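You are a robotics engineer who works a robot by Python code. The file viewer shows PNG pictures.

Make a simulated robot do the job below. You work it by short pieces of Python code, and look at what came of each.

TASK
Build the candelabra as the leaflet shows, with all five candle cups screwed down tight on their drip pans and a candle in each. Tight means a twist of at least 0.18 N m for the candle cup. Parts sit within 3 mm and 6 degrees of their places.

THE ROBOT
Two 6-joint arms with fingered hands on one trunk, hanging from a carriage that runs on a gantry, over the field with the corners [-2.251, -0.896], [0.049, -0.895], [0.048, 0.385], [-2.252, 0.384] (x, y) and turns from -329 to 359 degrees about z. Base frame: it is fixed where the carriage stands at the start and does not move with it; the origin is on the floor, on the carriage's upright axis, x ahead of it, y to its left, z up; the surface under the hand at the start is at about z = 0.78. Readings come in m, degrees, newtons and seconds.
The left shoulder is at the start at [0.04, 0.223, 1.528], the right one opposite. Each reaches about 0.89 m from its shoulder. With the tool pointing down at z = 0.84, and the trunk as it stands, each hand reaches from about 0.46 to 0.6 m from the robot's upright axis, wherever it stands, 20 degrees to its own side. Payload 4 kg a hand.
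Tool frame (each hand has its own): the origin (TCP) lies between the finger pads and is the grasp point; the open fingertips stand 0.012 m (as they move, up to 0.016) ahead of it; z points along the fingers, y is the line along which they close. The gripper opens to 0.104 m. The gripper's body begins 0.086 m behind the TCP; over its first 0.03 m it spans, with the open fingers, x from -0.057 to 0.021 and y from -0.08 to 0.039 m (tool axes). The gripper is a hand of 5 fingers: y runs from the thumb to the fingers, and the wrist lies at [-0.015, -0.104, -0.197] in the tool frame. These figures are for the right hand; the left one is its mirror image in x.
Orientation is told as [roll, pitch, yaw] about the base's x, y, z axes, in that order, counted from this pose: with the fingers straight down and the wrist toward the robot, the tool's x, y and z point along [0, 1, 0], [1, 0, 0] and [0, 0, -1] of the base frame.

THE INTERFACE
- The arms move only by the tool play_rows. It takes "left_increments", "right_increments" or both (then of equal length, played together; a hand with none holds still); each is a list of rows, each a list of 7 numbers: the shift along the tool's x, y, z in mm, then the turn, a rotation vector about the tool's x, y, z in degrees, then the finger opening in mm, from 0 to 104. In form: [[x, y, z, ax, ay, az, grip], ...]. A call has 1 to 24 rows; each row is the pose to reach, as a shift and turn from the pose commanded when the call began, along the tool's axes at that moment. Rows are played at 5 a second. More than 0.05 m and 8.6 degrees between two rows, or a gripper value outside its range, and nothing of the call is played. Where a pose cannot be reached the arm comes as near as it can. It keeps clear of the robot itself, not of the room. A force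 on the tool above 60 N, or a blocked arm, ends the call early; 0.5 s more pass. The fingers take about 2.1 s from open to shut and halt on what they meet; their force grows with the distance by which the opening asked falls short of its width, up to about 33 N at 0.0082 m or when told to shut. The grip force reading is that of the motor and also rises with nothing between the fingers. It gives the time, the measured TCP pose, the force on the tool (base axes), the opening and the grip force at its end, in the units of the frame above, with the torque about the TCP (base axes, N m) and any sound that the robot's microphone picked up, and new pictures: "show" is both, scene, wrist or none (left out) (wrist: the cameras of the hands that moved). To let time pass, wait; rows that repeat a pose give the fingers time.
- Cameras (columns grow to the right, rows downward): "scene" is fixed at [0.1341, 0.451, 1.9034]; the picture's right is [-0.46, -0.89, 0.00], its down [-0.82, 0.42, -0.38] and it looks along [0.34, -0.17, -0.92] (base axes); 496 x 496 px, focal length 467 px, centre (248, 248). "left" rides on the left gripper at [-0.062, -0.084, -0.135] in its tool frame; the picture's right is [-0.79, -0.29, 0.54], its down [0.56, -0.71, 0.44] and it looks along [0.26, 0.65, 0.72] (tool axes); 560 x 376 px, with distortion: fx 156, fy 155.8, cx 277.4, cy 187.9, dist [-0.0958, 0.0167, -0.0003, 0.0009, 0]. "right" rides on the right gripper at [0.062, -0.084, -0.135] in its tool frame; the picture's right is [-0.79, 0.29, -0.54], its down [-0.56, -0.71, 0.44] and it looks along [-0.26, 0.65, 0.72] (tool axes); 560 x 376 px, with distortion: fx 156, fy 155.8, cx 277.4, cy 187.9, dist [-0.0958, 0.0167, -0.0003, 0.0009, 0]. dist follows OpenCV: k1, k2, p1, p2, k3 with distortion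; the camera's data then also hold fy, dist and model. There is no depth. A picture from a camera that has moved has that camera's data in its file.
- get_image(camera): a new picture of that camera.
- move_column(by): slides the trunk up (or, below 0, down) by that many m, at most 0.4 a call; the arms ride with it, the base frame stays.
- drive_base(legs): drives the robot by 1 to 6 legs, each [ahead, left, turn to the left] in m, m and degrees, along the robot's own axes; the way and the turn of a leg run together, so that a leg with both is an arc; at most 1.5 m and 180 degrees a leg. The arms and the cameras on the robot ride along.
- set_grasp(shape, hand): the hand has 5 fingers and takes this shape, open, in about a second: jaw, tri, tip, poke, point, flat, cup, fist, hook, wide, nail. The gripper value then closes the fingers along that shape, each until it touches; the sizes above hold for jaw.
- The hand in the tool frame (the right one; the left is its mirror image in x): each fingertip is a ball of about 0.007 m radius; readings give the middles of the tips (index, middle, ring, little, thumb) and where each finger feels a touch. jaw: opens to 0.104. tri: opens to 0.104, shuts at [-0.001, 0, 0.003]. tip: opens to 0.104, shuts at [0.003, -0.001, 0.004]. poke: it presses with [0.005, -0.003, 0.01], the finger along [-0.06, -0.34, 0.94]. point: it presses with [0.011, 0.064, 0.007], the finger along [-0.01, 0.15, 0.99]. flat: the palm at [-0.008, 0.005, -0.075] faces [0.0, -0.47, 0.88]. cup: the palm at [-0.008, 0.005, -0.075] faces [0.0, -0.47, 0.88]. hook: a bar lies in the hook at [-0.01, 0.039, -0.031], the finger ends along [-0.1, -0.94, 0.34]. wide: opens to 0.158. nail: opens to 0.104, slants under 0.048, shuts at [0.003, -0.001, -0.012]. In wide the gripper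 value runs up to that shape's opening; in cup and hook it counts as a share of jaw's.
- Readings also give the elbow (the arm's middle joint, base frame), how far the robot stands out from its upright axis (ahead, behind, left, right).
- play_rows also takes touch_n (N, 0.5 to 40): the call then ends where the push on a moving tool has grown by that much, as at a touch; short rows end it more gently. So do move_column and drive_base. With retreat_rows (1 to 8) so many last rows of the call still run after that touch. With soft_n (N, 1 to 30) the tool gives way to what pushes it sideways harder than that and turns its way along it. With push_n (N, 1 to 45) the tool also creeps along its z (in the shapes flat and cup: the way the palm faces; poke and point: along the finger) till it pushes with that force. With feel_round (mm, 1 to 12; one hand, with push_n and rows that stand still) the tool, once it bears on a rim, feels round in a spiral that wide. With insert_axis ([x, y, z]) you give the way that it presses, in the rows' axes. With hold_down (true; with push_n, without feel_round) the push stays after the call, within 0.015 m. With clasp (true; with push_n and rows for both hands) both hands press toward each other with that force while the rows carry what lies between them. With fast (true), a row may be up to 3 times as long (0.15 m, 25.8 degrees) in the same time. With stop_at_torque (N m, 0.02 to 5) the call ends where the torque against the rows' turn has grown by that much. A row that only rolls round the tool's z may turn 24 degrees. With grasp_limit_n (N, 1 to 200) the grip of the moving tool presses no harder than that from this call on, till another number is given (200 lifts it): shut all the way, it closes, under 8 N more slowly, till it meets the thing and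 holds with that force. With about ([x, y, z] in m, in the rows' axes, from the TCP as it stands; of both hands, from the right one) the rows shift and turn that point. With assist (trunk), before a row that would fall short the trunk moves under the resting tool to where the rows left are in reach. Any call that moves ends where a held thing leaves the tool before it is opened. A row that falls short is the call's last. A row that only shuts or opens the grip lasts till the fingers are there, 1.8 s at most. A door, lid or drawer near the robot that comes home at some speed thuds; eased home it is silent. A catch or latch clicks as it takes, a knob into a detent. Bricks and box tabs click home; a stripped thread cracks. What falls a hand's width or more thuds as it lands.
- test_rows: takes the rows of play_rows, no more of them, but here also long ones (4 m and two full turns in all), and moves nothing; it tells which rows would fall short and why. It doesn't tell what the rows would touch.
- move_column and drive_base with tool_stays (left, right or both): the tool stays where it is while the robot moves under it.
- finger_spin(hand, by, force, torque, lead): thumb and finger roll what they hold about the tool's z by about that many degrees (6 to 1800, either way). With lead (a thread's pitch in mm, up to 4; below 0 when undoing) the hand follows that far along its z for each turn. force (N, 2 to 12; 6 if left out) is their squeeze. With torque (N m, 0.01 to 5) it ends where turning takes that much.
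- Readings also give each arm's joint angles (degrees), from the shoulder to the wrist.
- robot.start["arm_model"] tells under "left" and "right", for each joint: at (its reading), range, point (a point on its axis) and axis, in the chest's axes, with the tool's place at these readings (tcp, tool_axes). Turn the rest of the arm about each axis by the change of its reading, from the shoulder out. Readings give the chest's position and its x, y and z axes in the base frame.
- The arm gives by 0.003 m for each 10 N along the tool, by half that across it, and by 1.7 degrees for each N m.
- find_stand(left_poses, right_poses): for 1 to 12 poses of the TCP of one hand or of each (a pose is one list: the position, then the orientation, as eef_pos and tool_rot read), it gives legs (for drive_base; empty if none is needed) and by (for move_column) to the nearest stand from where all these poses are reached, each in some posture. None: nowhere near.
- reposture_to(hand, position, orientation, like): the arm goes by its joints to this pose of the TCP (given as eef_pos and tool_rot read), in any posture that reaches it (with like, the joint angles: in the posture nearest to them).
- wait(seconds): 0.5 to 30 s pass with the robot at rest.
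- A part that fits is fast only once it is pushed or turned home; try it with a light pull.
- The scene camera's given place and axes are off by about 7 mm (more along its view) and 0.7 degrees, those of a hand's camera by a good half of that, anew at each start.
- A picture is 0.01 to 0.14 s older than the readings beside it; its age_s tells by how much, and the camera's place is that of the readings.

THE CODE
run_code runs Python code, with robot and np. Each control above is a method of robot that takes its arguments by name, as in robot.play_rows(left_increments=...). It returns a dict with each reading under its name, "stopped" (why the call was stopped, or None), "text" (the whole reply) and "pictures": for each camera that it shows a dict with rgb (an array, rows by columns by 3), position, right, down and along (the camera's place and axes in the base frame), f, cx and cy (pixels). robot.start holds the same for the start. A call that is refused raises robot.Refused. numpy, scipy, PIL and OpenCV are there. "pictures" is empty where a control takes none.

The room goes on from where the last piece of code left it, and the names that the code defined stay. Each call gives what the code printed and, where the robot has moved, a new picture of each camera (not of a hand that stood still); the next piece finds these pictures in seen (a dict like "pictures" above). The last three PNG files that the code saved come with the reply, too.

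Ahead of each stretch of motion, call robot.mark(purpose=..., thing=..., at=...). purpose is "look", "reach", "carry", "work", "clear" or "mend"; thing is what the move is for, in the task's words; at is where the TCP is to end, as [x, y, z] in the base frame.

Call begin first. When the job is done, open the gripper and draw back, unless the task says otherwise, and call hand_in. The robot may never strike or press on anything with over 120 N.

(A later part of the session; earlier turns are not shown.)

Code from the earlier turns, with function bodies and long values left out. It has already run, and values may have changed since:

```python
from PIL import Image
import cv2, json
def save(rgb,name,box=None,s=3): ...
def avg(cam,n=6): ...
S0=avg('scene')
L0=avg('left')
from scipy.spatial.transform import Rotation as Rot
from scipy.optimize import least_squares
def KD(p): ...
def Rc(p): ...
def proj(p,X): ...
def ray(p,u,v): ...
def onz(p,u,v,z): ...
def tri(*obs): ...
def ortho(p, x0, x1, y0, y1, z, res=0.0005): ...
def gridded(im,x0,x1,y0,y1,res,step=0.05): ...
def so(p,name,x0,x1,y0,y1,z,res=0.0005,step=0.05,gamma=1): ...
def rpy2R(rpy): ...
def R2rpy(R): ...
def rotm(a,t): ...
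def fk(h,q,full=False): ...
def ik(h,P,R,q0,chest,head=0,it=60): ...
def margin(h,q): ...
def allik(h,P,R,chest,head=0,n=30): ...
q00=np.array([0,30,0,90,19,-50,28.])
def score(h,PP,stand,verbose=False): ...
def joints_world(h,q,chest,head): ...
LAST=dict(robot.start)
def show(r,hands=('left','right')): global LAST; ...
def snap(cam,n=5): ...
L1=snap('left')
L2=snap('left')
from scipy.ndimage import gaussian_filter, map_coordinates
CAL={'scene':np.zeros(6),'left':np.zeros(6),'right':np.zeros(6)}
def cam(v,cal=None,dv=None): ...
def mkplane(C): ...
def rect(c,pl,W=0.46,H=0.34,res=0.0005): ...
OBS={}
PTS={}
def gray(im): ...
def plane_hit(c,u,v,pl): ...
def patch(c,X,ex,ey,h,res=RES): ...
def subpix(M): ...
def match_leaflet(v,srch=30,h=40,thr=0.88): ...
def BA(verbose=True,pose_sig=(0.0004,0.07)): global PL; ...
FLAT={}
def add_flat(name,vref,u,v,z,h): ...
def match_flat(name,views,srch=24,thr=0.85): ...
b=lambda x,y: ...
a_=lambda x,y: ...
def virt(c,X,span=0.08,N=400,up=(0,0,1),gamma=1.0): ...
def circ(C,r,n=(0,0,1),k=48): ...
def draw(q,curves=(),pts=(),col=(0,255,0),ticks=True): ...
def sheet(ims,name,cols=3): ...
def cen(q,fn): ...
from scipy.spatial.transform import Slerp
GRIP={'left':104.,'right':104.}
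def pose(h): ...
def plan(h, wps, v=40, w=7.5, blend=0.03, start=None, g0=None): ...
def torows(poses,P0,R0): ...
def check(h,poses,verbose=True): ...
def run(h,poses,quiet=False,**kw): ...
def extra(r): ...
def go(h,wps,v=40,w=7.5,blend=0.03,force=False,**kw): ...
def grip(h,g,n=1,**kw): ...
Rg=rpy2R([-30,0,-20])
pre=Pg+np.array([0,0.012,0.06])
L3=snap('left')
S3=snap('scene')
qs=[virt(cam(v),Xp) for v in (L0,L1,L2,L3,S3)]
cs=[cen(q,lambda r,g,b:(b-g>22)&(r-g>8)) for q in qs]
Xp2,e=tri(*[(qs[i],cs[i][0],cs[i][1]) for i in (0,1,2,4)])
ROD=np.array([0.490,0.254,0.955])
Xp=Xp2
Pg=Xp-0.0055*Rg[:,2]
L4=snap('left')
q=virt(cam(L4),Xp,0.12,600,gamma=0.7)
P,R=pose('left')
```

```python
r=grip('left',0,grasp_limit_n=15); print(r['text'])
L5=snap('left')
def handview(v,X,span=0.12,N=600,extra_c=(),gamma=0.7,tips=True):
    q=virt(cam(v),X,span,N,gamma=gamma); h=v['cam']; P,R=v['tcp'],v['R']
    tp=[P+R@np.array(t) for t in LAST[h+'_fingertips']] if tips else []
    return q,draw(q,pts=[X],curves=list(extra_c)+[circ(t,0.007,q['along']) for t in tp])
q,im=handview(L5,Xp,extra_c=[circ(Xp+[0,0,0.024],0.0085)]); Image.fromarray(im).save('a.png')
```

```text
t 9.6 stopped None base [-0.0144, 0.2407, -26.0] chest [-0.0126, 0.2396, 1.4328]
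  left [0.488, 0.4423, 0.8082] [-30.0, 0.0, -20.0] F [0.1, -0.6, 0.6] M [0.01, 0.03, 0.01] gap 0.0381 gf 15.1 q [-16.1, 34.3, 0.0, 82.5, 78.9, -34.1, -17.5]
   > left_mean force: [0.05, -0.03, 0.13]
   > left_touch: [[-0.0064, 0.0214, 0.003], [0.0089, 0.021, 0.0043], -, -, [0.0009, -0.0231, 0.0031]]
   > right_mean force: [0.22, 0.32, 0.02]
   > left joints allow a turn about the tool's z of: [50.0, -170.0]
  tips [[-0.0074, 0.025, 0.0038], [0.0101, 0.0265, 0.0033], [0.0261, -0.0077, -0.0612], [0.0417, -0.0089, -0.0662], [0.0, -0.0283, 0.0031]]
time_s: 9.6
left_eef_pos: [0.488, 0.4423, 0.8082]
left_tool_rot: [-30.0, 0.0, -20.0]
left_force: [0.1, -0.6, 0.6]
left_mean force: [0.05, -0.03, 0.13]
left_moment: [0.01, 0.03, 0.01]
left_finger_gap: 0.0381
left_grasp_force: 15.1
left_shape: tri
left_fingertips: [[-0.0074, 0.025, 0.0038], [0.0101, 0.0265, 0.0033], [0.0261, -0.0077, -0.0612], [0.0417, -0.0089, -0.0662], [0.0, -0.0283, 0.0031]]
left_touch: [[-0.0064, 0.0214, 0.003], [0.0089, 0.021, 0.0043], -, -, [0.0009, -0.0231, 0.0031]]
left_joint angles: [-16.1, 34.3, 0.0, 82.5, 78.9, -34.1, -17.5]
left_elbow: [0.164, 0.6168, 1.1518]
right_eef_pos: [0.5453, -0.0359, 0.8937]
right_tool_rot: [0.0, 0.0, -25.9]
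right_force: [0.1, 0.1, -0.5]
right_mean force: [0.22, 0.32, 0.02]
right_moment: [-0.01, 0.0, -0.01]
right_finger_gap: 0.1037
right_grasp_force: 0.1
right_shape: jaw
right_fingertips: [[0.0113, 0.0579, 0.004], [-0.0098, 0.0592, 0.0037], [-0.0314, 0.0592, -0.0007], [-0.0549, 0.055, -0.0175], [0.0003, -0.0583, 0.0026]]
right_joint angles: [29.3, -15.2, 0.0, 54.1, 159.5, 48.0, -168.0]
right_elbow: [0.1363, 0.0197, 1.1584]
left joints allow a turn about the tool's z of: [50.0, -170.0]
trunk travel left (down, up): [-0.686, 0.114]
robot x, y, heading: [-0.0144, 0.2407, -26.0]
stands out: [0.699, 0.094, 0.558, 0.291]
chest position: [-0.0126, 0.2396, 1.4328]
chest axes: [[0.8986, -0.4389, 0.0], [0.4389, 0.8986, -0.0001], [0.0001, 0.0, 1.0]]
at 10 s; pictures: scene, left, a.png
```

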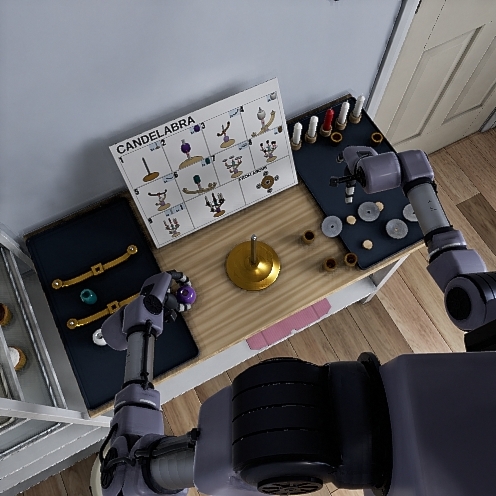

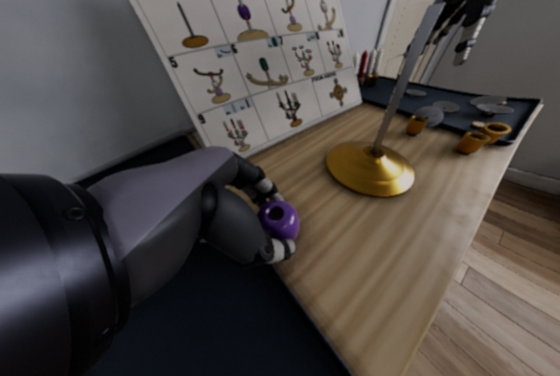

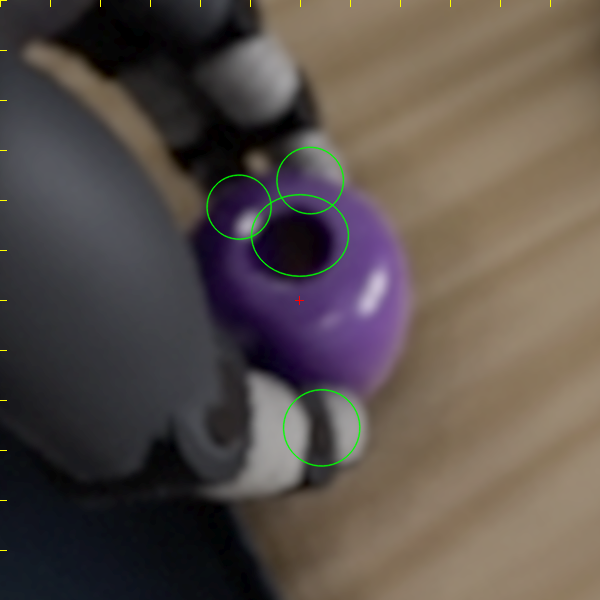

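```python
print(match_leaflet(L4,12),[match_flat(k,[L4],thr=0.93) for k in('pan1','st2')]); BA(False); print({k:np.round(np.r_[v[:3]*1e3,np.degrees(v[3:])],2) for k,v in CAL.items()})
def strip(c,C,z0,z1,w=0.016,res=0.0001,resz=0.0005):
    d=np.array([C[0],C[1],0])-c['position']; d[2]=0; d/=np.linalg.norm(d); r=np.array([d[1],-d[0],0])
    a=np.arange(-w,w+1e-9,res); z=np.arange(z1,z0,-resz); A,Z=np.meshgrid(a,z)
    X=np.array([C[0],C[1],0])+A.reshape(-1,1)*r+Z.reshape(-1,1)*[0,0,1]
    uv=proj(c,X).astype(np.float32)
    return cv2.remap(c['rgb'].astype(np.float32),uv[:,0].reshape(A.shape),uv[:,1].reshape(A.shape),cv2.INTER_CUBIC),a,z,r,np.degrees(np.arctan2(d[1],d[0]))
RC=np.array([0.489,0.253]); ims=[]
for v in (S0,L0,L1,L2,L3,L4):
    im,a,z,r,az=strip(cam(v),RC,0.80,0.985); im8=(255*(np.clip(im,0,255)/255)**0.7).astype(np.uint8)
    for k in (110,160,210): im8[::6,k]=(0,255,0)
    ims.append(cv2.resize(im8,None,fx=1,fy=1.6)); print(v['id'],round(az,1),np.round(cam(v)['position'],3))
sheet(ims,'a.png',3)
```

```text
22 [{11: 0.61}, {11: 0.89}]
{'scene': array([-8.19,  9.14, -0.47, -0.01, -0.23, -0.26]), 'left': array([-1.69,  1.76,  3.16,  0.01,  0.28, -0.08]), 'right': array([-1.55, -0.28, -2.72,  0.49, -0.03,  0.21])}
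0 -29.7 [0.126 0.46  1.903]
1 -19.0 [0.276 0.326 1.209]
4 -55.3 [0.379 0.412 1.209]
7 -55.4 [0.379 0.412 1.114]
9 -72.5 [0.413 0.494 1.018]
11 -71.8 [0.414 0.48  0.954]
at 10 s; pictures: a.png
```

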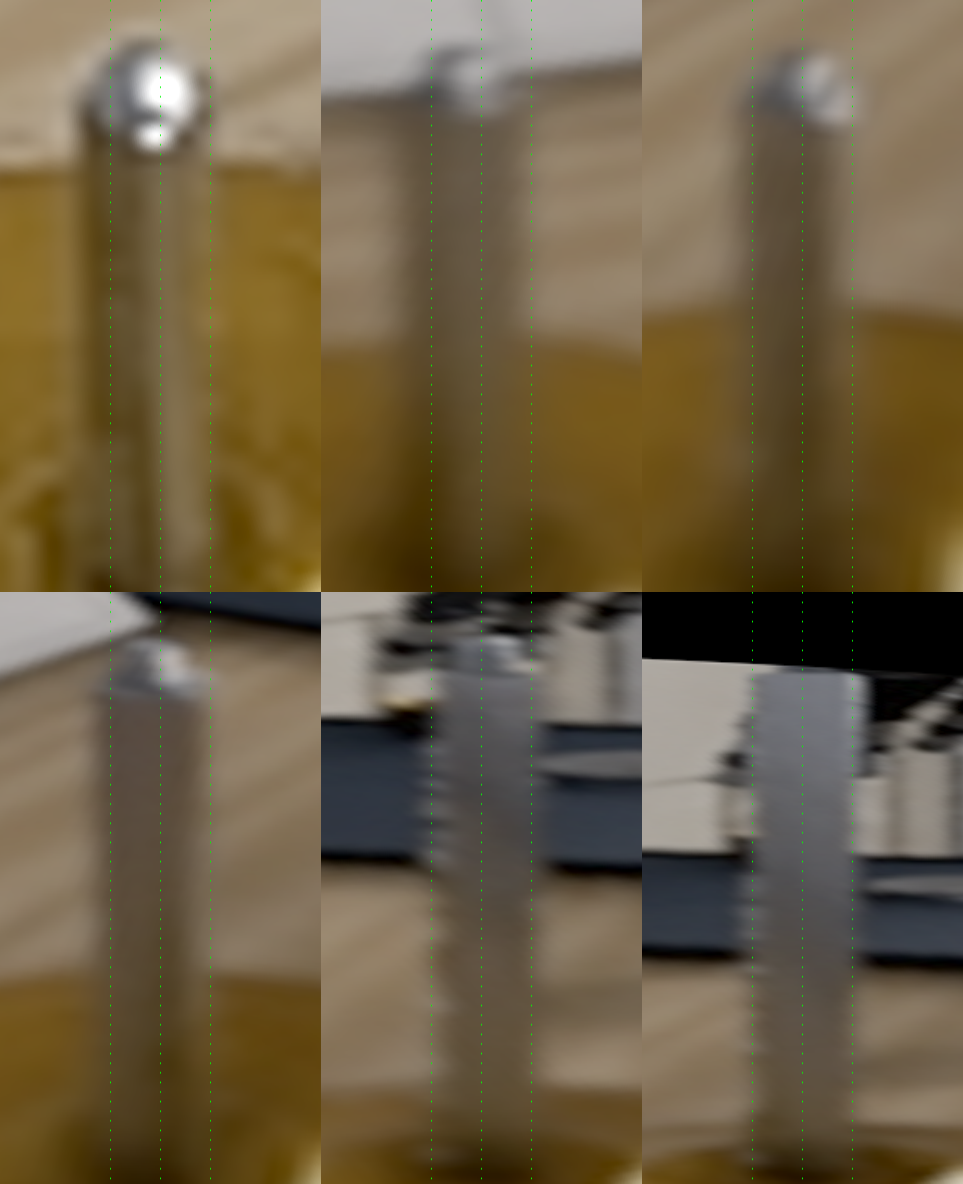

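```python
RC=np.array([0.4881,0.2552]); ZT=0.972
offp=np.array([0.0010,-0.0008,0.0040])
def tcp_for(X,R,off): return np.array(X)-R@off
P,R=pose('left')
tgt=tcp_for([*RC,ZT+0.024+0.006],Rg,offp)
robot.mark(purpose='carry',thing='purple bead',at=list(tcp_for([*RC,0.84],Rg,offp)))
go('left',[(P+[0,-0.005,0.06],Rg,0),(tgt+[0,0.075,0.006],Rg,0),(tgt,Rg,0)],v=36)
L6=snap('left'); S4=snap('scene'); P,R=pose('left'); B=P+R@offp; print('bead',B,LAST['left_fingertips'])
def rodcurves(z0=0.80,z1=0.959,psi=28,s=0.0102):
    cs=[]
    for k in range(4):
        a=np.radians(psi+45+90*k); p=RC+s/np.sqrt(2)*np.array([np.cos(a),np.sin(a)]); cs.append(np.array([[*p,z0],[*p,z1]]))
    return cs
q,im=handview(L6,B-[0,0,0.03],0.16,800,extra_c=[circ(B+[0,0,0.022],0.0085)]+rodcurves()); Image.fromarray(im).save('a.png')
Image.fromarray(draw(virt(cam(S4),B,0.16,600),curves=[circ(B+[0,0,0.022],0.0085)]+rodcurves())).save('b.png')
```

```text
check n=11 margin 21 maxdq 9 min|q6| 33 err 0.0000 [ -9.  15.   0. 121.  31. -67.  24.]
t 12.3 stopped None base [-0.0144, 0.2407, -26.0] chest [-0.0125, 0.2397, 1.4328]
  left [0.4909, 0.2568, 1.0027] [-29.9, 0.0, -20.0] F [-0.2, 0.2, -2.1] M [0.0, 0.01, 0.0] gap 0.0379 gf 14.8 q [-8.9, 14.8, 0.0, 120.8, 30.7, -67.1, 23.9]
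   > left_touch: [[-0.0062, 0.021, 0.0034], [0.009, 0.0208, 0.0045], -, -, [0.0009, -0.0226, 0.0027]]
   > left joints allow a turn about the tool's z of: [120.0, -80.0]
bead [0.48976277 0.25601453 0.99873393] [[-0.0074, 0.025, 0.0038], [0.0101, 0.0265, 0.0033], [0.0263, -0.0056, -0.0657], [0.0428, -0.0073, -0.0704], [0.0, -0.0283, 0.0031]]
at 12 s; pictures: scene, left, a.png, b.png
```

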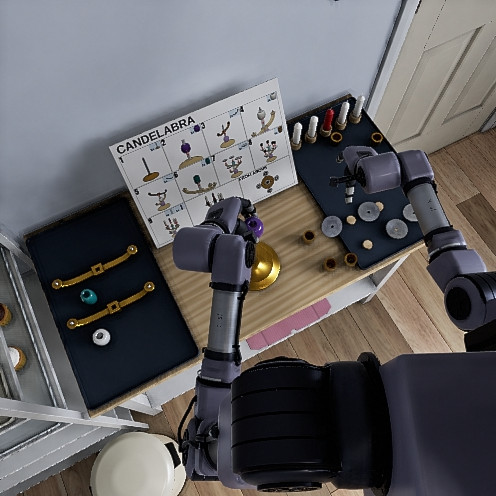

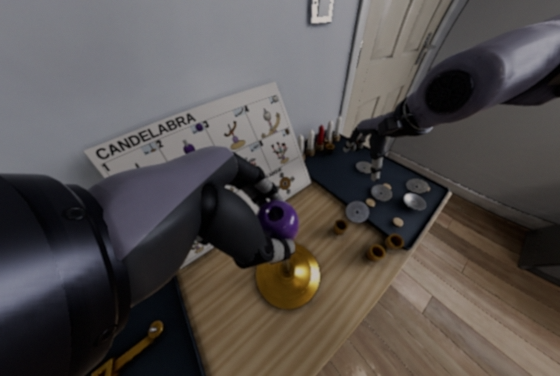

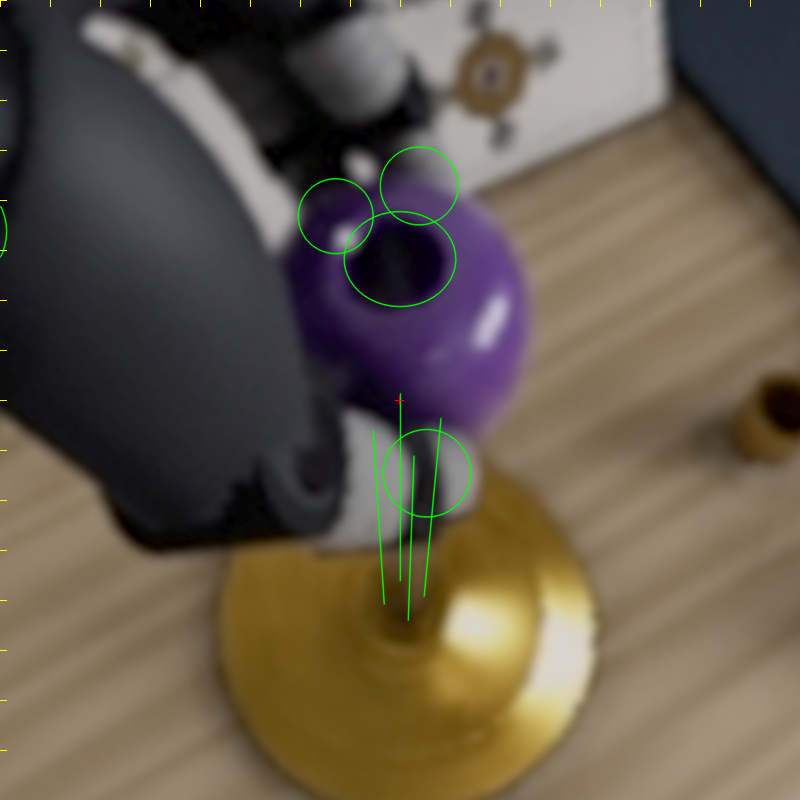

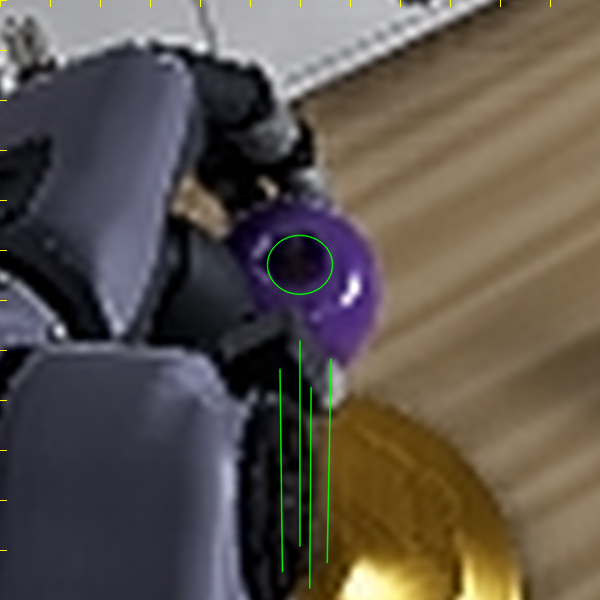

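```python
def line(h,pts,step,g=None,R=None):
    # straight rows through pts (TCP), at most step mm each
    P0,R0=pose(h); R=R0 if R is None else R; out=[]; g=GRIP[h] if g is None else g
    for P in pts:
        P=np.array(P,float); n=max(1,int(np.ceil(np.linalg.norm(P-P0)*1000/step)))
        out+=[(P0+(P-P0)*(i+1)/n,R,g) for i in range(n)]; P0=P
    return out
T=lambda z:tcp_for([*RC,z],Rg,offp)
r=run('left',line('left',[T(0.996),T(0.955)],5,R=Rg),touch_n=3)
P,R=pose('left'); print(P+R@offp)
```

```text
t 14.8 stopped None base [-0.0144, 0.2407, -26.0] chest [-0.0126, 0.2396, 1.4328]
  left [0.4874, 0.2549, 0.9598] [-30.0, -0.1, -20.0] F [-0.1, -0.4, -0.4] M [0.01, -0.02, 0.0] gap 0.0379 gf 15.1 q [-10.2, 12.2, 0.0, 114.8, 30.5, -61.3, 18.9]
   > left_touch: [[-0.0051, 0.0205, 0.0031], [0.0094, 0.021, 0.0034], -, -, [0.0016, -0.0229, 0.0033]]
   > left joints allow a turn about the tool's z of: [130.0, -100.0]
[0.48626691 0.25410566 0.95583451]
at 15 s; pictures: scene, left
```

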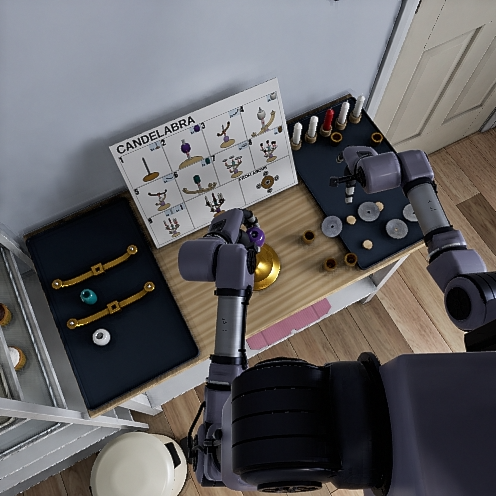

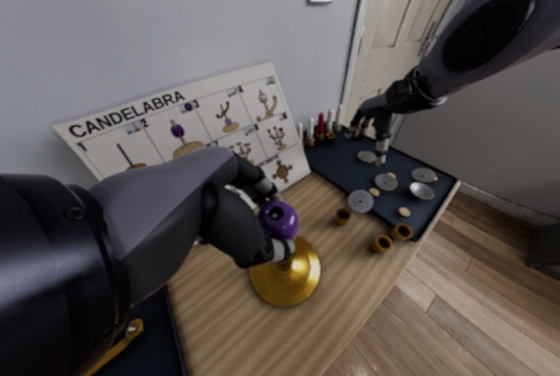

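```python
ps=line('left',[T(0.93)+[-0.0005,-0.0003,0],T(0.822)+[-0.0005,-0.0003,0]],6,R=Rg); print(len(ps)); check('left',ps)
r=run('left',ps,touch_n=3)
P,R=pose('left'); print(P+R@offp)
L7=snap('left'); B=P+R@offp
q,im=handview(L7,B+[0,0,0.04],0.2,800,extra_c=[circ(B+[0,0,0.022],0.008)]+rodcurves(0.86)); Image.fromarray(im).save('a.png')
```

```text
24
check n=24 margin 30 maxdq 1 min|q6| 43 err 0.0000 [ -7.   9.   0.  89.  38. -43.   2.]
t 19.3 stopped stopped in row 18 (left hand): the force on the tool changed by as much as was asked; the commanded pose now lies on the row's line, as far along as the tool got base [-0.0144, 0.2407, -26.0] chest [-0.0127, 0.2393, 1.4327]
  left [0.4889, 0.2563, 0.8727] [-29.9, 0.4, -20.0] F [-1.5, -2.7, -1.4] M [-0.05, 0.03, 0.02] gap 0.0374 gf 14.9 q [-8.7, 9.7, 0.0, 98.8, 34.0, -49.9, 8.7]
   > left_touch: [[-0.0062, 0.0214, 0.003], [0.009, 0.0206, 0.0037], -, -, [0.0008, -0.0243, 0.0026]]
   > left joints allow a turn about the tool's z of: [160.0, -130.0]
   > stopped in row 18 (left hand): the force on the tool changed by as much as was asked; the commanded pose now lies on the row's line, as far along as the tool got
[0.48773677 0.25552399 0.86873961]
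at 19 s; pictures: scene, left, a.png
```

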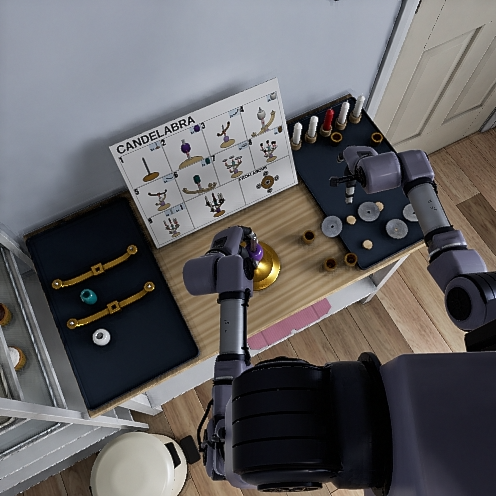

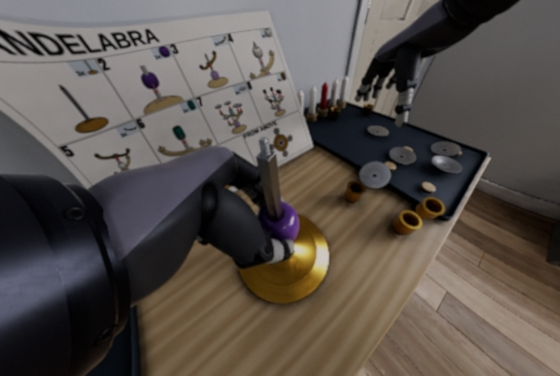

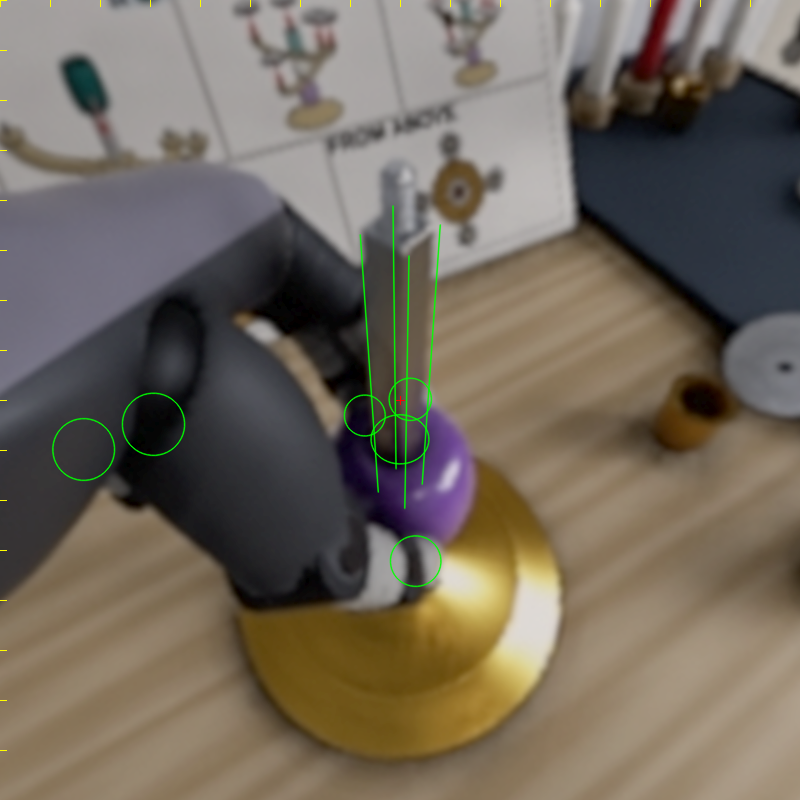

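```python
P,R=pose('left')
ps=line('left',[P+[-0.0006,-0.0011,-0.004],P+[-0.0008,-0.0014,-0.05]],5)
try: r=run('left',ps,touch_n=4,soft_n=1.5)
except robot.Refused as e:
    print(e); r=run('left',ps,touch_n=4)
P,R=pose('left'); print(P+R@offp)
L8=snap('left'); B=P+R@offp
q,im=handview(L8,B+[0,0,0.06],0.2,800,extra_c=[circ(B+[0,0,0.022],0.008)]+rodcurves(0.86),tips=False); Image.fromarray(im).save('a.png')
```

```text
t 21.7 stopped stopped in row 10 (left hand): the force on the tool changed by as much as was asked; the commanded pose now lies on the row's line, as far along as the tool got base [-0.0144, 0.2407, -26.0] chest [-0.0126, 0.2396, 1.4326]
  left [0.4891, 0.2552, 0.8368] [-29.8, 0.5, -20.0] F [-1.0, -0.9, -1.0] M [-0.01, 0.01, 0.03] gap 0.0374 gf 15.4 q [-7.2, 8.7, 0.0, 91.4, 36.3, -45.4, 3.8]
   > left_touch: [[-0.0063, 0.0197, 0.0031], [0.0087, 0.0212, 0.0047], -, -, [0.0018, -0.0243, 0.0026]]
   > left joints allow a turn about the tool's z of: [100.0, -180.0]
   > stopped in row 10 (left hand): the force on the tool changed by as much as was asked; the commanded pose now lies on the row's line, as far along as the tool got
[0.48793263 0.25443287 0.8328391 ]
at 22 s; pictures: scene, left, a.png
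```

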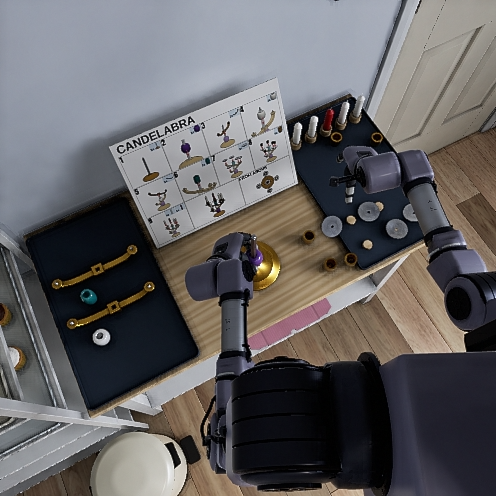

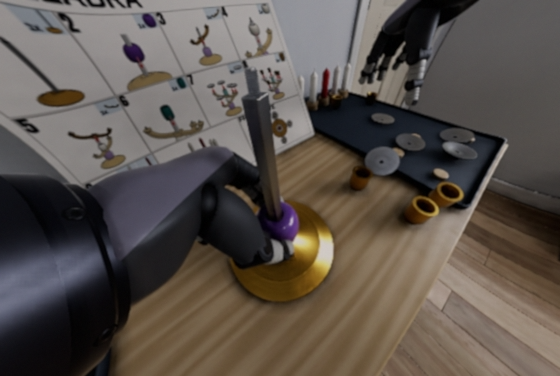

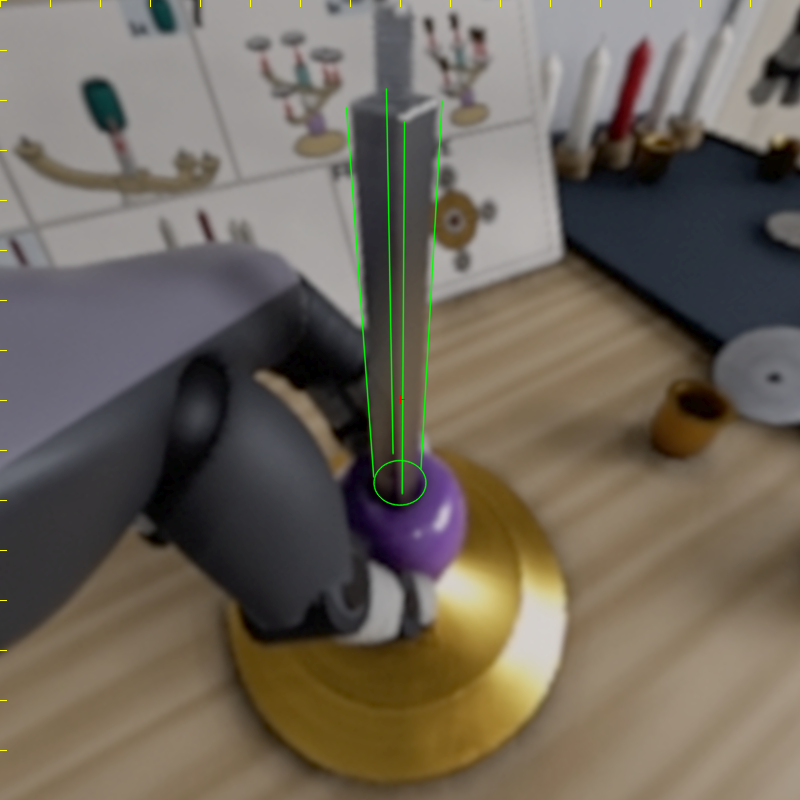

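```python
print(match_leaflet(L6,12),match_leaflet(L7,12),match_leaflet(L8,12),[match_flat(k,[L6,L7,L8],thr=0.9) for k in('pan1','pan2','pan3','pan4','st1','st2')]); BA()
ims=[]
for v in (L7,L8):
    c=cam(v); q=virt(c,[*RC,0.955],0.04,600,gamma=0.7)
    sq=np.array([cv[1] for cv in rodcurves()]); 
    ims.append(draw(q,curves=[np.r_[sq,sq[:1]]])); 
    ims.append(np.clip(255*(ortho(c,RC[0]-0.015,RC[0]+0.015,RC[1]-0.015,RC[1]+0.015,0.959,0.00005)[:600,:600]/255.)**0.7,0,255).astype(np.uint8))
sheet(ims,'a.png',2)
HB=PTS['hubB']
sheet([draw(virt(cam(v),HB,0.26,700,gamma=0.6)) for v in (S0,L1,L2,L3)],'b.png',2)
```

```text
14 23 19 [{13: 0.98, 15: 0.98, 16: 0.95}, {13: 0.71, 15: 0.75, 16: 0.77}, {13: 0.82, 15: 0.87, 16: 0.81}, {13: 0.9, 15: 0.83, 16: 0.84}, {13: 0.95, 15: 0.69, 16: 0.66}, {13: 0.98, 15: 0.97, 16: 0.95}]
cost 90.8 n 508
rms {0: (43, 0.07), 1: (38, 0.1), 2: (19, 0.12), 4: (33, 0.12), 5: (16, 0.12), 7: (30, 0.07), 8: (8, 0.14), 9: (31, 0.07), 11: (22, 0.08), 13: (17, 0.07), 15: (25, 0.05), 16: (21, 0.08)}
scene [-9.1  7.5 -1.4] [-0.04 -0.14 -0.36] +- [3.3 2.8 2.2] [0.16 0.15 0.1 ]
left [-2.5  1.7  3. ] [-0.03  0.39 -0.2 ] +- [0.9 1.  0.9] [0.09 0.1  0.09]
right [-1.9 -0.6 -2.7] [0.48 0.01 0.11] +- [0.9 1.1 0.8] [0.15 0.16 0.12]
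  pan1 [0.4844 0.0223 0.7923] +- [0.9 0.9 1.2] maxerr 0.2
  pan3 [ 0.5721 -0.148   0.7865] +- [2.4 4.1 7. ] maxerr 0.0
  pan4 [ 0.4188 -0.1923  0.7901] +- [1.2 1.8 2.3] maxerr 0.2
  st1 [ 0.478  -0.0325  0.7906] +- [1.  1.1 1.6] maxerr 0.3
  st2 [ 0.3976 -0.0313  0.7912] +- [1.  1.  1.2] maxerr 0.4
  hubB [0.543  0.6089 0.7991] +- [1.5 1.5 2.5] maxerr 0.2
  trL [0.3485 0.4749 0.7854] +- [1.1 1.2 2.5] maxerr 0.4
  trR [0.3489 0.0134 0.7822] +- [1.  1.2 1.5] maxerr 0.7
  trR2 [ 0.3483 -0.2583  0.7862] +- [1.3 2.1 2.6] maxerr 0.1
at 22 s; pictures: a.png, b.png
```

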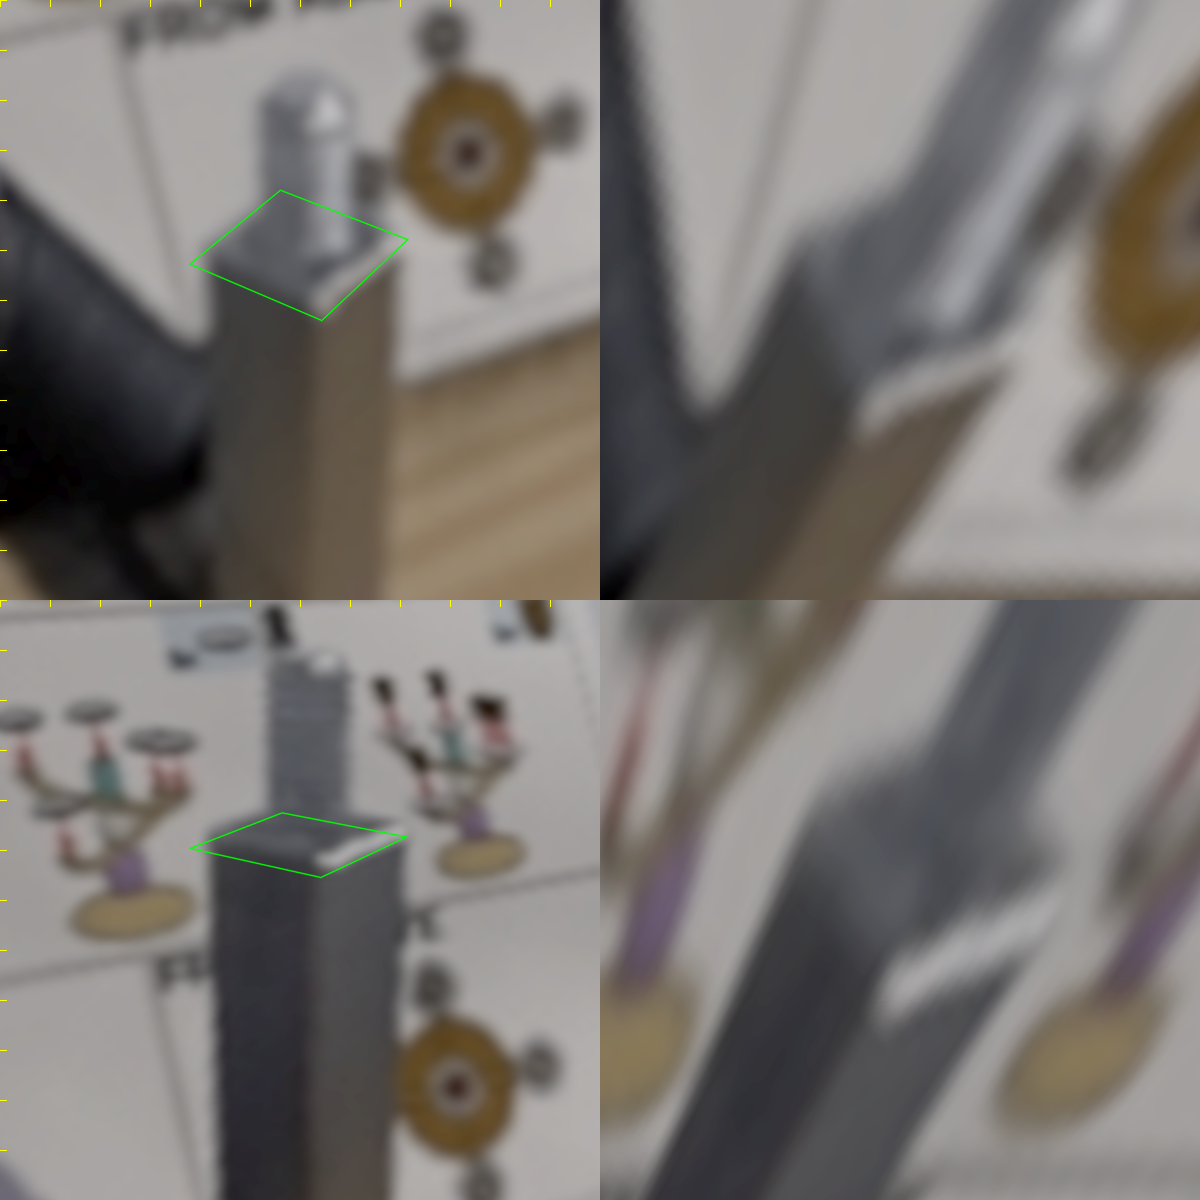

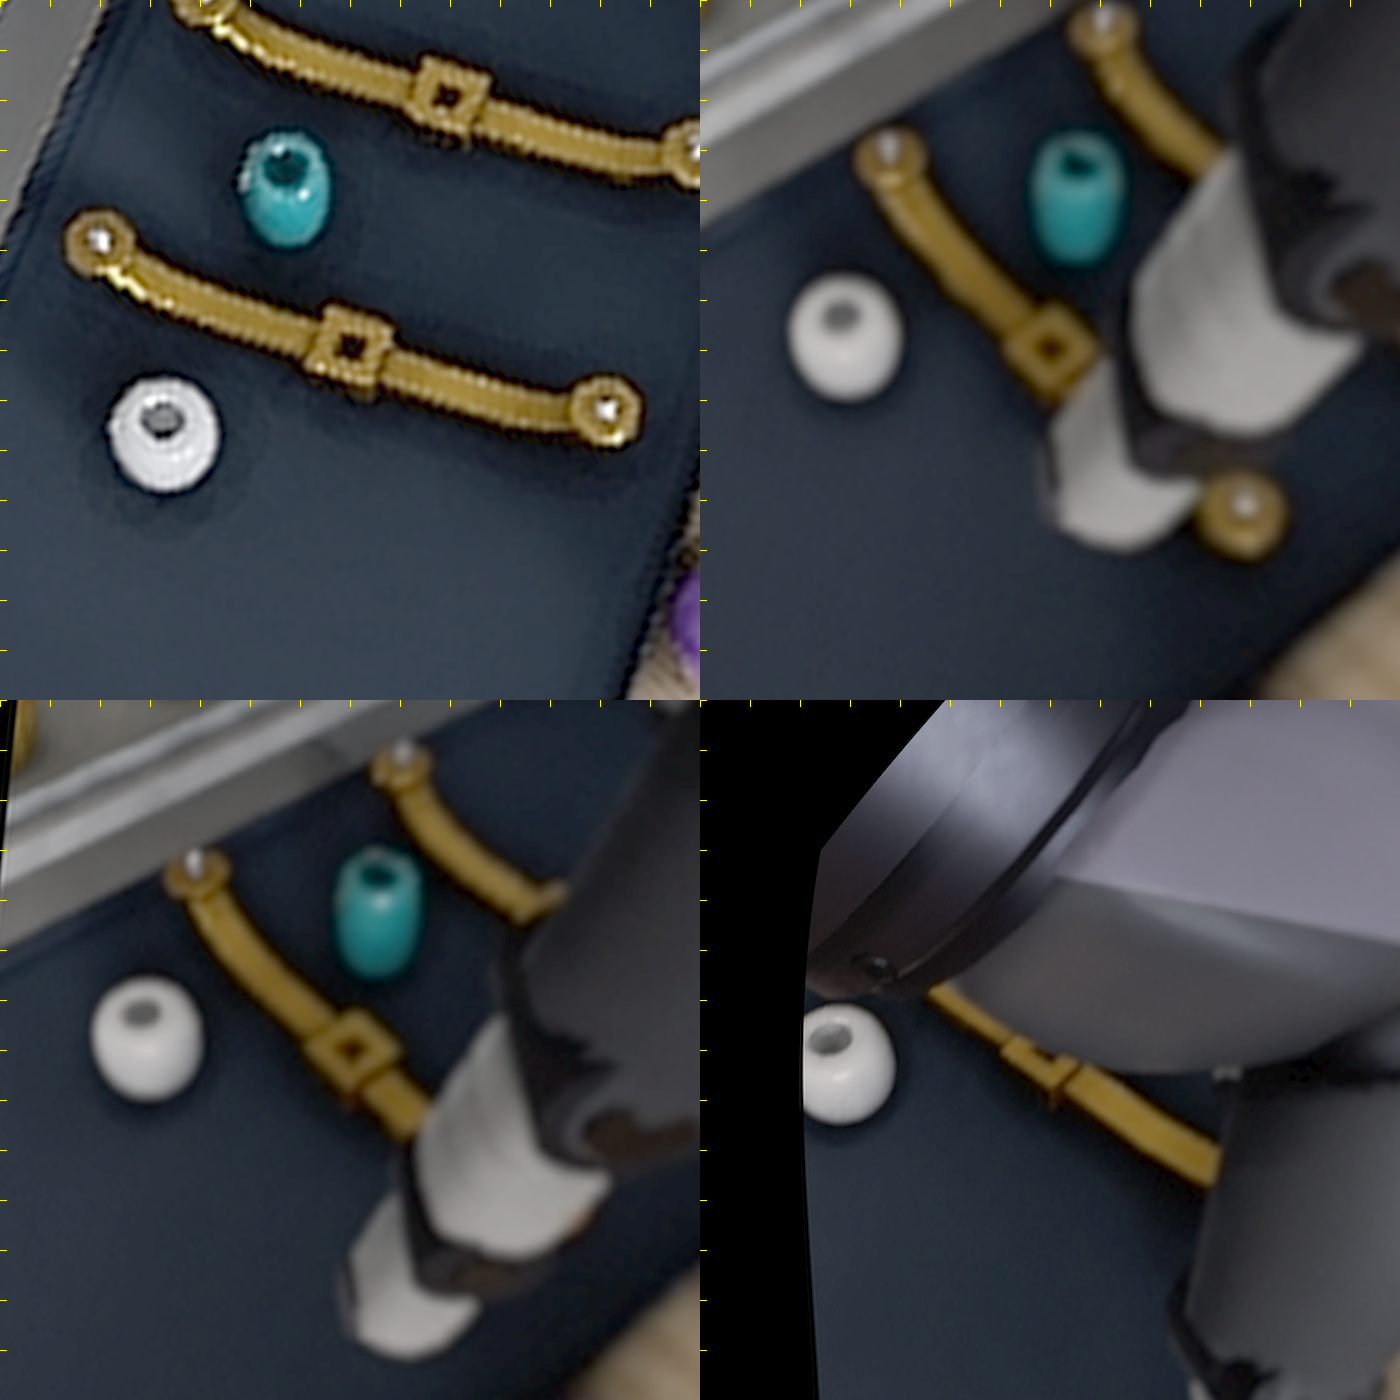

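```python
RC=np.array([0.4879,0.2548])
def edges(prof,a,guess,win=0.0012):
    g=np.abs(np.gradient(gaussian_filter(prof,(2,0)),axis=0)).sum(1); out=[]
    for x in guess:
        m=np.abs(a-x)<win; w=g[m]**3; out.append((a[m]*w).sum()/w.sum())
    return np.array(out)
for v in (L7,L8):
    c=cam(v)
    im,a,z,r,az=strip(c,RC,0.935,0.950,w=0.012,res=0.00005)
    e=edges(im.mean(0),a,[-0.0065,0.0006,0.0065]); D=np.linalg.norm(c['position'][:2]-RC)
    mid=(e[0]+e[2])/2; rad=(e[2]-e[0])/2
    def f(x):
        psi,r0,c0=x; out=[]
        for k in(-90,0,90):
            t=np.radians(psi+k); out.append((c0+r0*np.sin(t))*D/(D-r0*np.cos(t)))
        return (np.array(out)-e)*1e3
    s=least_squares(f,[5,0.0066,0]).x
    print(np.round(e*1e3,2),'az',round(az,1),'fit',np.round([s[0],s[1]*1e3,s[2]*1e3],2),'yaw',(az+180+s[0]-45)%90)
def blob(views,X,fn,span=0.08):
    for it in range(2):
        qs=[virt(cam(v),X,span) for v in views]; cs=[cen(q,fn) for q in qs]
        X,e=tri(*[(q,c[0],c[1]) for q,c in zip(qs,cs)])
    print(np.round(X,4),e,np.round(np.array(cs)[:,2:]*span/400*1e3,1).tolist()); return X
Xt=blob((S0,L1,L2),np.array([0.59,0.66,0.81]),lambda r,g,b:(g-r>18)&(g>b-14)&(g>28))
Xw=blob((S0,L1,L2),np.array([0.487,0.665,0.805]),lambda r,g,b:(np.minimum(np.minimum(r,g),b)>85),0.07)
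def pick(vq,pts):
    X,e=tri(*[(q,*p) for q,p in zip(vq,pts) if p is not None]); print(np.round(X,4),e); return X
vq=[virt(cam(v),HB,0.26,700) for v in (S0,L1,L2)]
print('B left disc'); pick(vq,[(100,243),(191,157),(197,172)])
print('B right disc'); pick(vq,[(606,411),(543,512),None])
print('A left disc'); pick(vq,[None,(404,27),(401,66)])
print('teal top'); pick(vq,[(286,165),(378,163),(378,175)])
print('white top'); pick(vq,[(162,418),(142,316),(141,313)])
for k in('hubA',): print(onz(cam(S0),*FLAT[k][1:3],0.799))
so(cam(S0),'a.png',0.45,0.70,0.47,0.75,0.799,0.00025,0.02,0.7)
```

```text
[-6.86  0.58  6.14] az -28.0 fit [ 7.21  6.55 -0.29] yaw 24.188502050178357
[-6.44  0.4   6.51] az -27.4 fit [2.73 6.48 0.06] yaw 20.322660215921275
[0.5935 0.6523 0.8068] [array([-0.8,  0.4]), array([1.9, 1.1]), array([-1. , -1.2])] [[33.4, 43.0], [34.8, 47.8], [32.4, 46.0]]
[0.4875 0.6613 0.8003] [array([-1.4,  3.2]), array([ 2.5, -1.2]), array([ 0.5, -0.7])] [[38.5, 40.2], [37.1, 41.1], [36.6, 40.6]]
B left disc
[0.5448 0.7077 0.8175] [array([ 0.1, -0.3]), array([0.5, 0.2]), array([-0.7, -0. ])]
B right disc
[0.5446 0.5108 0.8173] [array([-0.4,  0.7]), array([ 0.8, -0.5])]
A left disc
[0.6579 0.7111 0.8138] [array([-0.1, -0. ]), array([0.1, 0. ])]
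teal top
[0.5937 0.6525 0.8265] [array([-0.8,  0.4]), array([0.7, 1.2]), array([ 0.2, -1.2])]
white top
[0.4887 0.662  0.8129] [array([-0.5,  1.8]), array([ 0.1, -0.8]), array([ 1.2, -0.5])]
[0.65340539 0.60938052 0.799     ]
at 22 s; pictures: a.png
```

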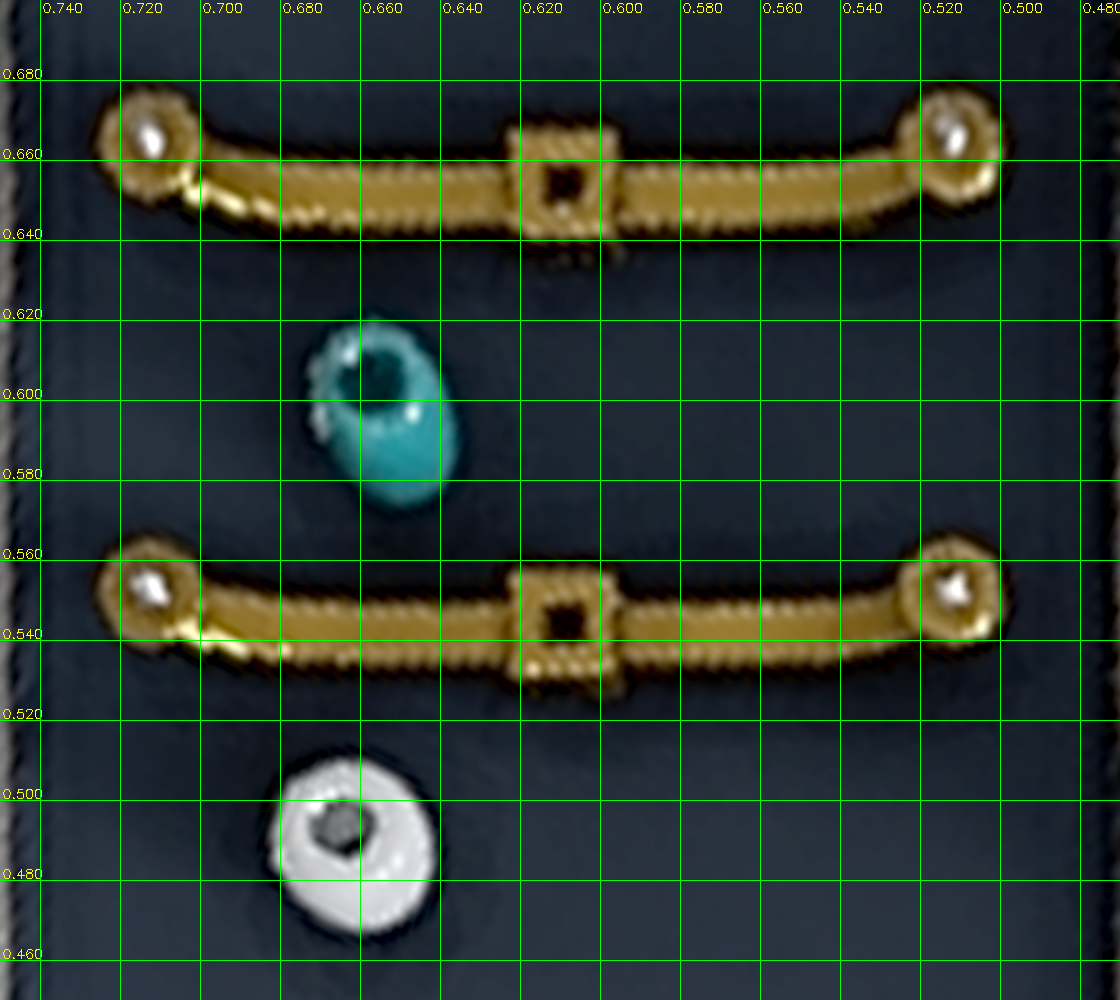

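```python
PSI=22.3
ch=np.array(LAST['chest position']); hd=LAST['robot x, y, heading'][2]
for P,o in [([*RC,0.99],[-26,0,PSI]),([*RC,0.865],[-26,0,PSI]),([*RC,0.99],[0,0,PSI-90]),([*RC,0.91],[0,0,PSI-90]),([0.5445,0.609,0.795],[-26,0,0]),([0.6545,0.609,0.795],[0,0,0])]:
    q,e=ik('left',P,rpy2R(o),q00,ch,hd); print(P,o,np.round(q),round(margin('left',q)),round(e,4))
P,R=pose('left')
robot.mark(purpose='clear',thing='purple bead',at=list(P-0.06*R[:,2]))
r=run('left',[(P,R,50),(P,R,62)],grasp_limit_n=22)
HB=np.array([0.5445,0.6092,0.799]); Ra=rpy2R([-26,0,0])
robot.mark(purpose='reach',thing='first arm',at=[0.5445,0.611,0.795])
go('left',[(P-0.06*R[:,2]+[0.005,0.015,0],R,64),(HB+[0,-0.03,0.115],Ra,90),(HB+[0,0.0,0.085],Ra,100)],v=42)
r=robot.set_grasp(shape='tip',hand='left'); GRIP['left']=104; show(r,('left',)); print(r['left_fingertips'])
L9=snap('left')
```

```text
[np.float64(0.4879), np.float64(0.2548), 0.99] [-26, 0, 22.3] [-11. -16.   0. 117. -24. -61.  51.] 7 0.0
[np.float64(0.4879), np.float64(0.2548), 0.865] [-26, 0, 22.3] [-12. -10.   0.  93. -29. -39.  67.] 13 0.0
[np.float64(0.4879), np.float64(0.2548), 0.99] [0, 0, -67.7] [  0.   8.   0. 117.  31. -87. -33.] 27 0.0
[np.float64(0.4879), np.float64(0.2548), 0.91] [0, 0, -67.7] [ -2.   7.   0. 105.  30. -75. -40.] 30 0.0
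[0.5445, 0.609, 0.795] [-26, 0, 0] [-11.  44.   0.  58. 104. -27. -30.] 55 0.0
[0.6545, 0.609, 0.795] [0, 0, 0] [ 13.  32.   0.  43.  35. -26.   0.] 41 0.0
t 23.5 stopped None base [-0.0144, 0.2407, -26.0] chest [-0.0125, 0.2396, 1.4328]
  left [0.489, 0.2552, 0.8368] [-29.8, 0.4, -20.0] F [-0.2, 0.1, -0.2] M [0.0, 0.01, 0.02] gap 0.0594 gf 0.1 q [-7.2, 8.7, 0.0, 91.4, 36.3, -45.3, 3.8]
   > left_mean force: [-0.04, -0.01, -0.24]
   > right_mean force: [-0.01, 0.03, 0.06]
   > left joints allow a turn about the tool's z of: [100.0, -180.0]
check n=11 margin 32 maxdq 18 min|q6| 14 err 0.0000 [-30.  58.   0.  84.  89. -15.   5.]
t 26.2 stopped None base [-0.0144, 0.2407, -26.0] chest [-0.0125, 0.2396, 1.4328]
  left [0.5455, 0.6078, 0.882] [-26.2, 0.1, 0.1] F [0.3, 1.1, 0.3] M [-0.01, 0.04, -0.02] gap 0.0979 gf 0.1 q [-29.2, 57.5, 0.0, 83.6, 89.2, -15.7, 3.9]
   > left joints allow a turn about the tool's z of: [0.0, 0.0]
t 27.1 stopped None base [-0.0144, 0.2407, -26.0] chest [-0.0125, 0.2396, 1.4328]
  left [0.5453, 0.6079, 0.8819] [-25.9, 0.1, 0.0] F [-0.3, -0.7, -0.2] M [0.0, -0.01, 0.0] gap 0.0959 gf 0.1 q [-29.2, 57.5, 0.0, 83.6, 88.7, -15.7, 4.3]
[[-0.0105, 0.0582, 0.0025], [0.0096, -0.0039, -0.0424], [0.0265, -0.0068, -0.056], [0.0417, -0.0098, -0.0618], [-0.0005, -0.0598, 0.0013]]
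at 29 s; pictures: scene, left
```

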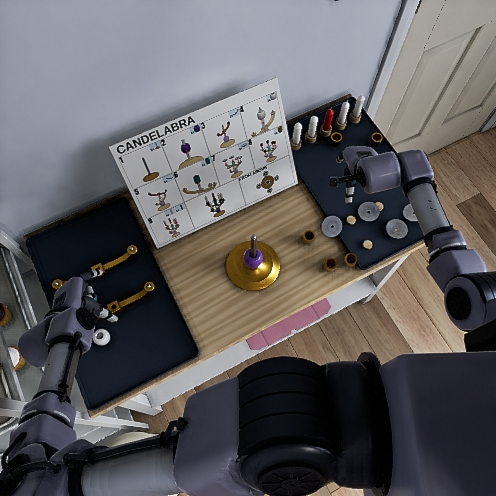

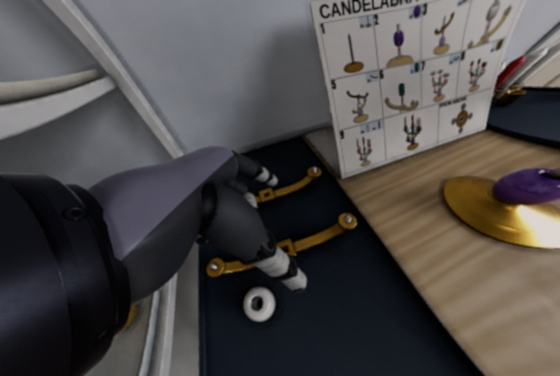

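```python
print(LAST['left_elbow'])
go('left',[(HB+[0,0.001,0.035],Ra,44)],v=16)
print(LAST['left_fingertips'])
L10=snap('left'); print(LAST['left_fingertips'])
print(match_leaflet(L9,12),match_leaflet(L10,12))
def hubcurves(C,psi,top=0.0,s=0.026,hole=0.011,hh=0.014,L=0.0985,zd=0.0185):
    a=np.radians(psi); ex=np.array([np.cos(a),np.sin(a),0]); ey=np.array([-np.sin(a),np.cos(a),0]); sq=np.array([[1,1],[1,-1],[-1,-1],[-1,1],[1,1]])/2
    S=lambda s,z:np.array([C+u*s*ex+v*s*ey+[0,0,z] for u,v in sq])
    return [S(s,0),S(s,-hh),S(hole,0),circ(C+L*ex+[0,0,zd],0.0125),circ(C-L*ex+[0,0,zd],0.0125)]
q,im=handview(L10,HB,0.26,900,extra_c=hubcurves(HB,90)); Image.fromarray(im).save('a.png')
q=virt(cam(L9),HB,0.26,900,gamma=0.7); Image.fromarray(draw(q,hubcurves(HB,90))).save('b.png')
```

```text
[0.191, 0.7135, 1.2558]
check n=5 margin 38 maxdq 5 min|q6| 16 err 0.0000 [-19.  49.   0.  71.  97. -22. -15.]
t 32.6 stopped None base [-0.0144, 0.2407, -26.0] chest [-0.0125, 0.2396, 1.4328]
  left [0.5432, 0.6113, 0.834] [-25.9, 0.1, -0.1] F [-1.0, 0.0, -0.2] M [0.01, 0.02, -0.03] gap 0.0495 gf 0.0 q [-19.8, 49.8, 0.0, 71.6, 97.5, -22.0, -14.6]
   > left joints allow a turn about the tool's z of: [0.0, 0.0]
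[[-0.008, 0.0265, 0.004], [0.0096, -0.0038, -0.0472], [0.0265, -0.0068, -0.056], [0.0417, -0.0098, -0.0618], [-0.0003, -0.0343, 0.0028]]
[[-0.008, 0.0265, 0.004], [0.0096, -0.0038, -0.0472], [0.0265, -0.0068, -0.056], [0.0417, -0.0098, -0.0618], [-0.0003, -0.0343, 0.0028]]
26 20
at 33 s; pictures: scene, left, a.png, b.png
```

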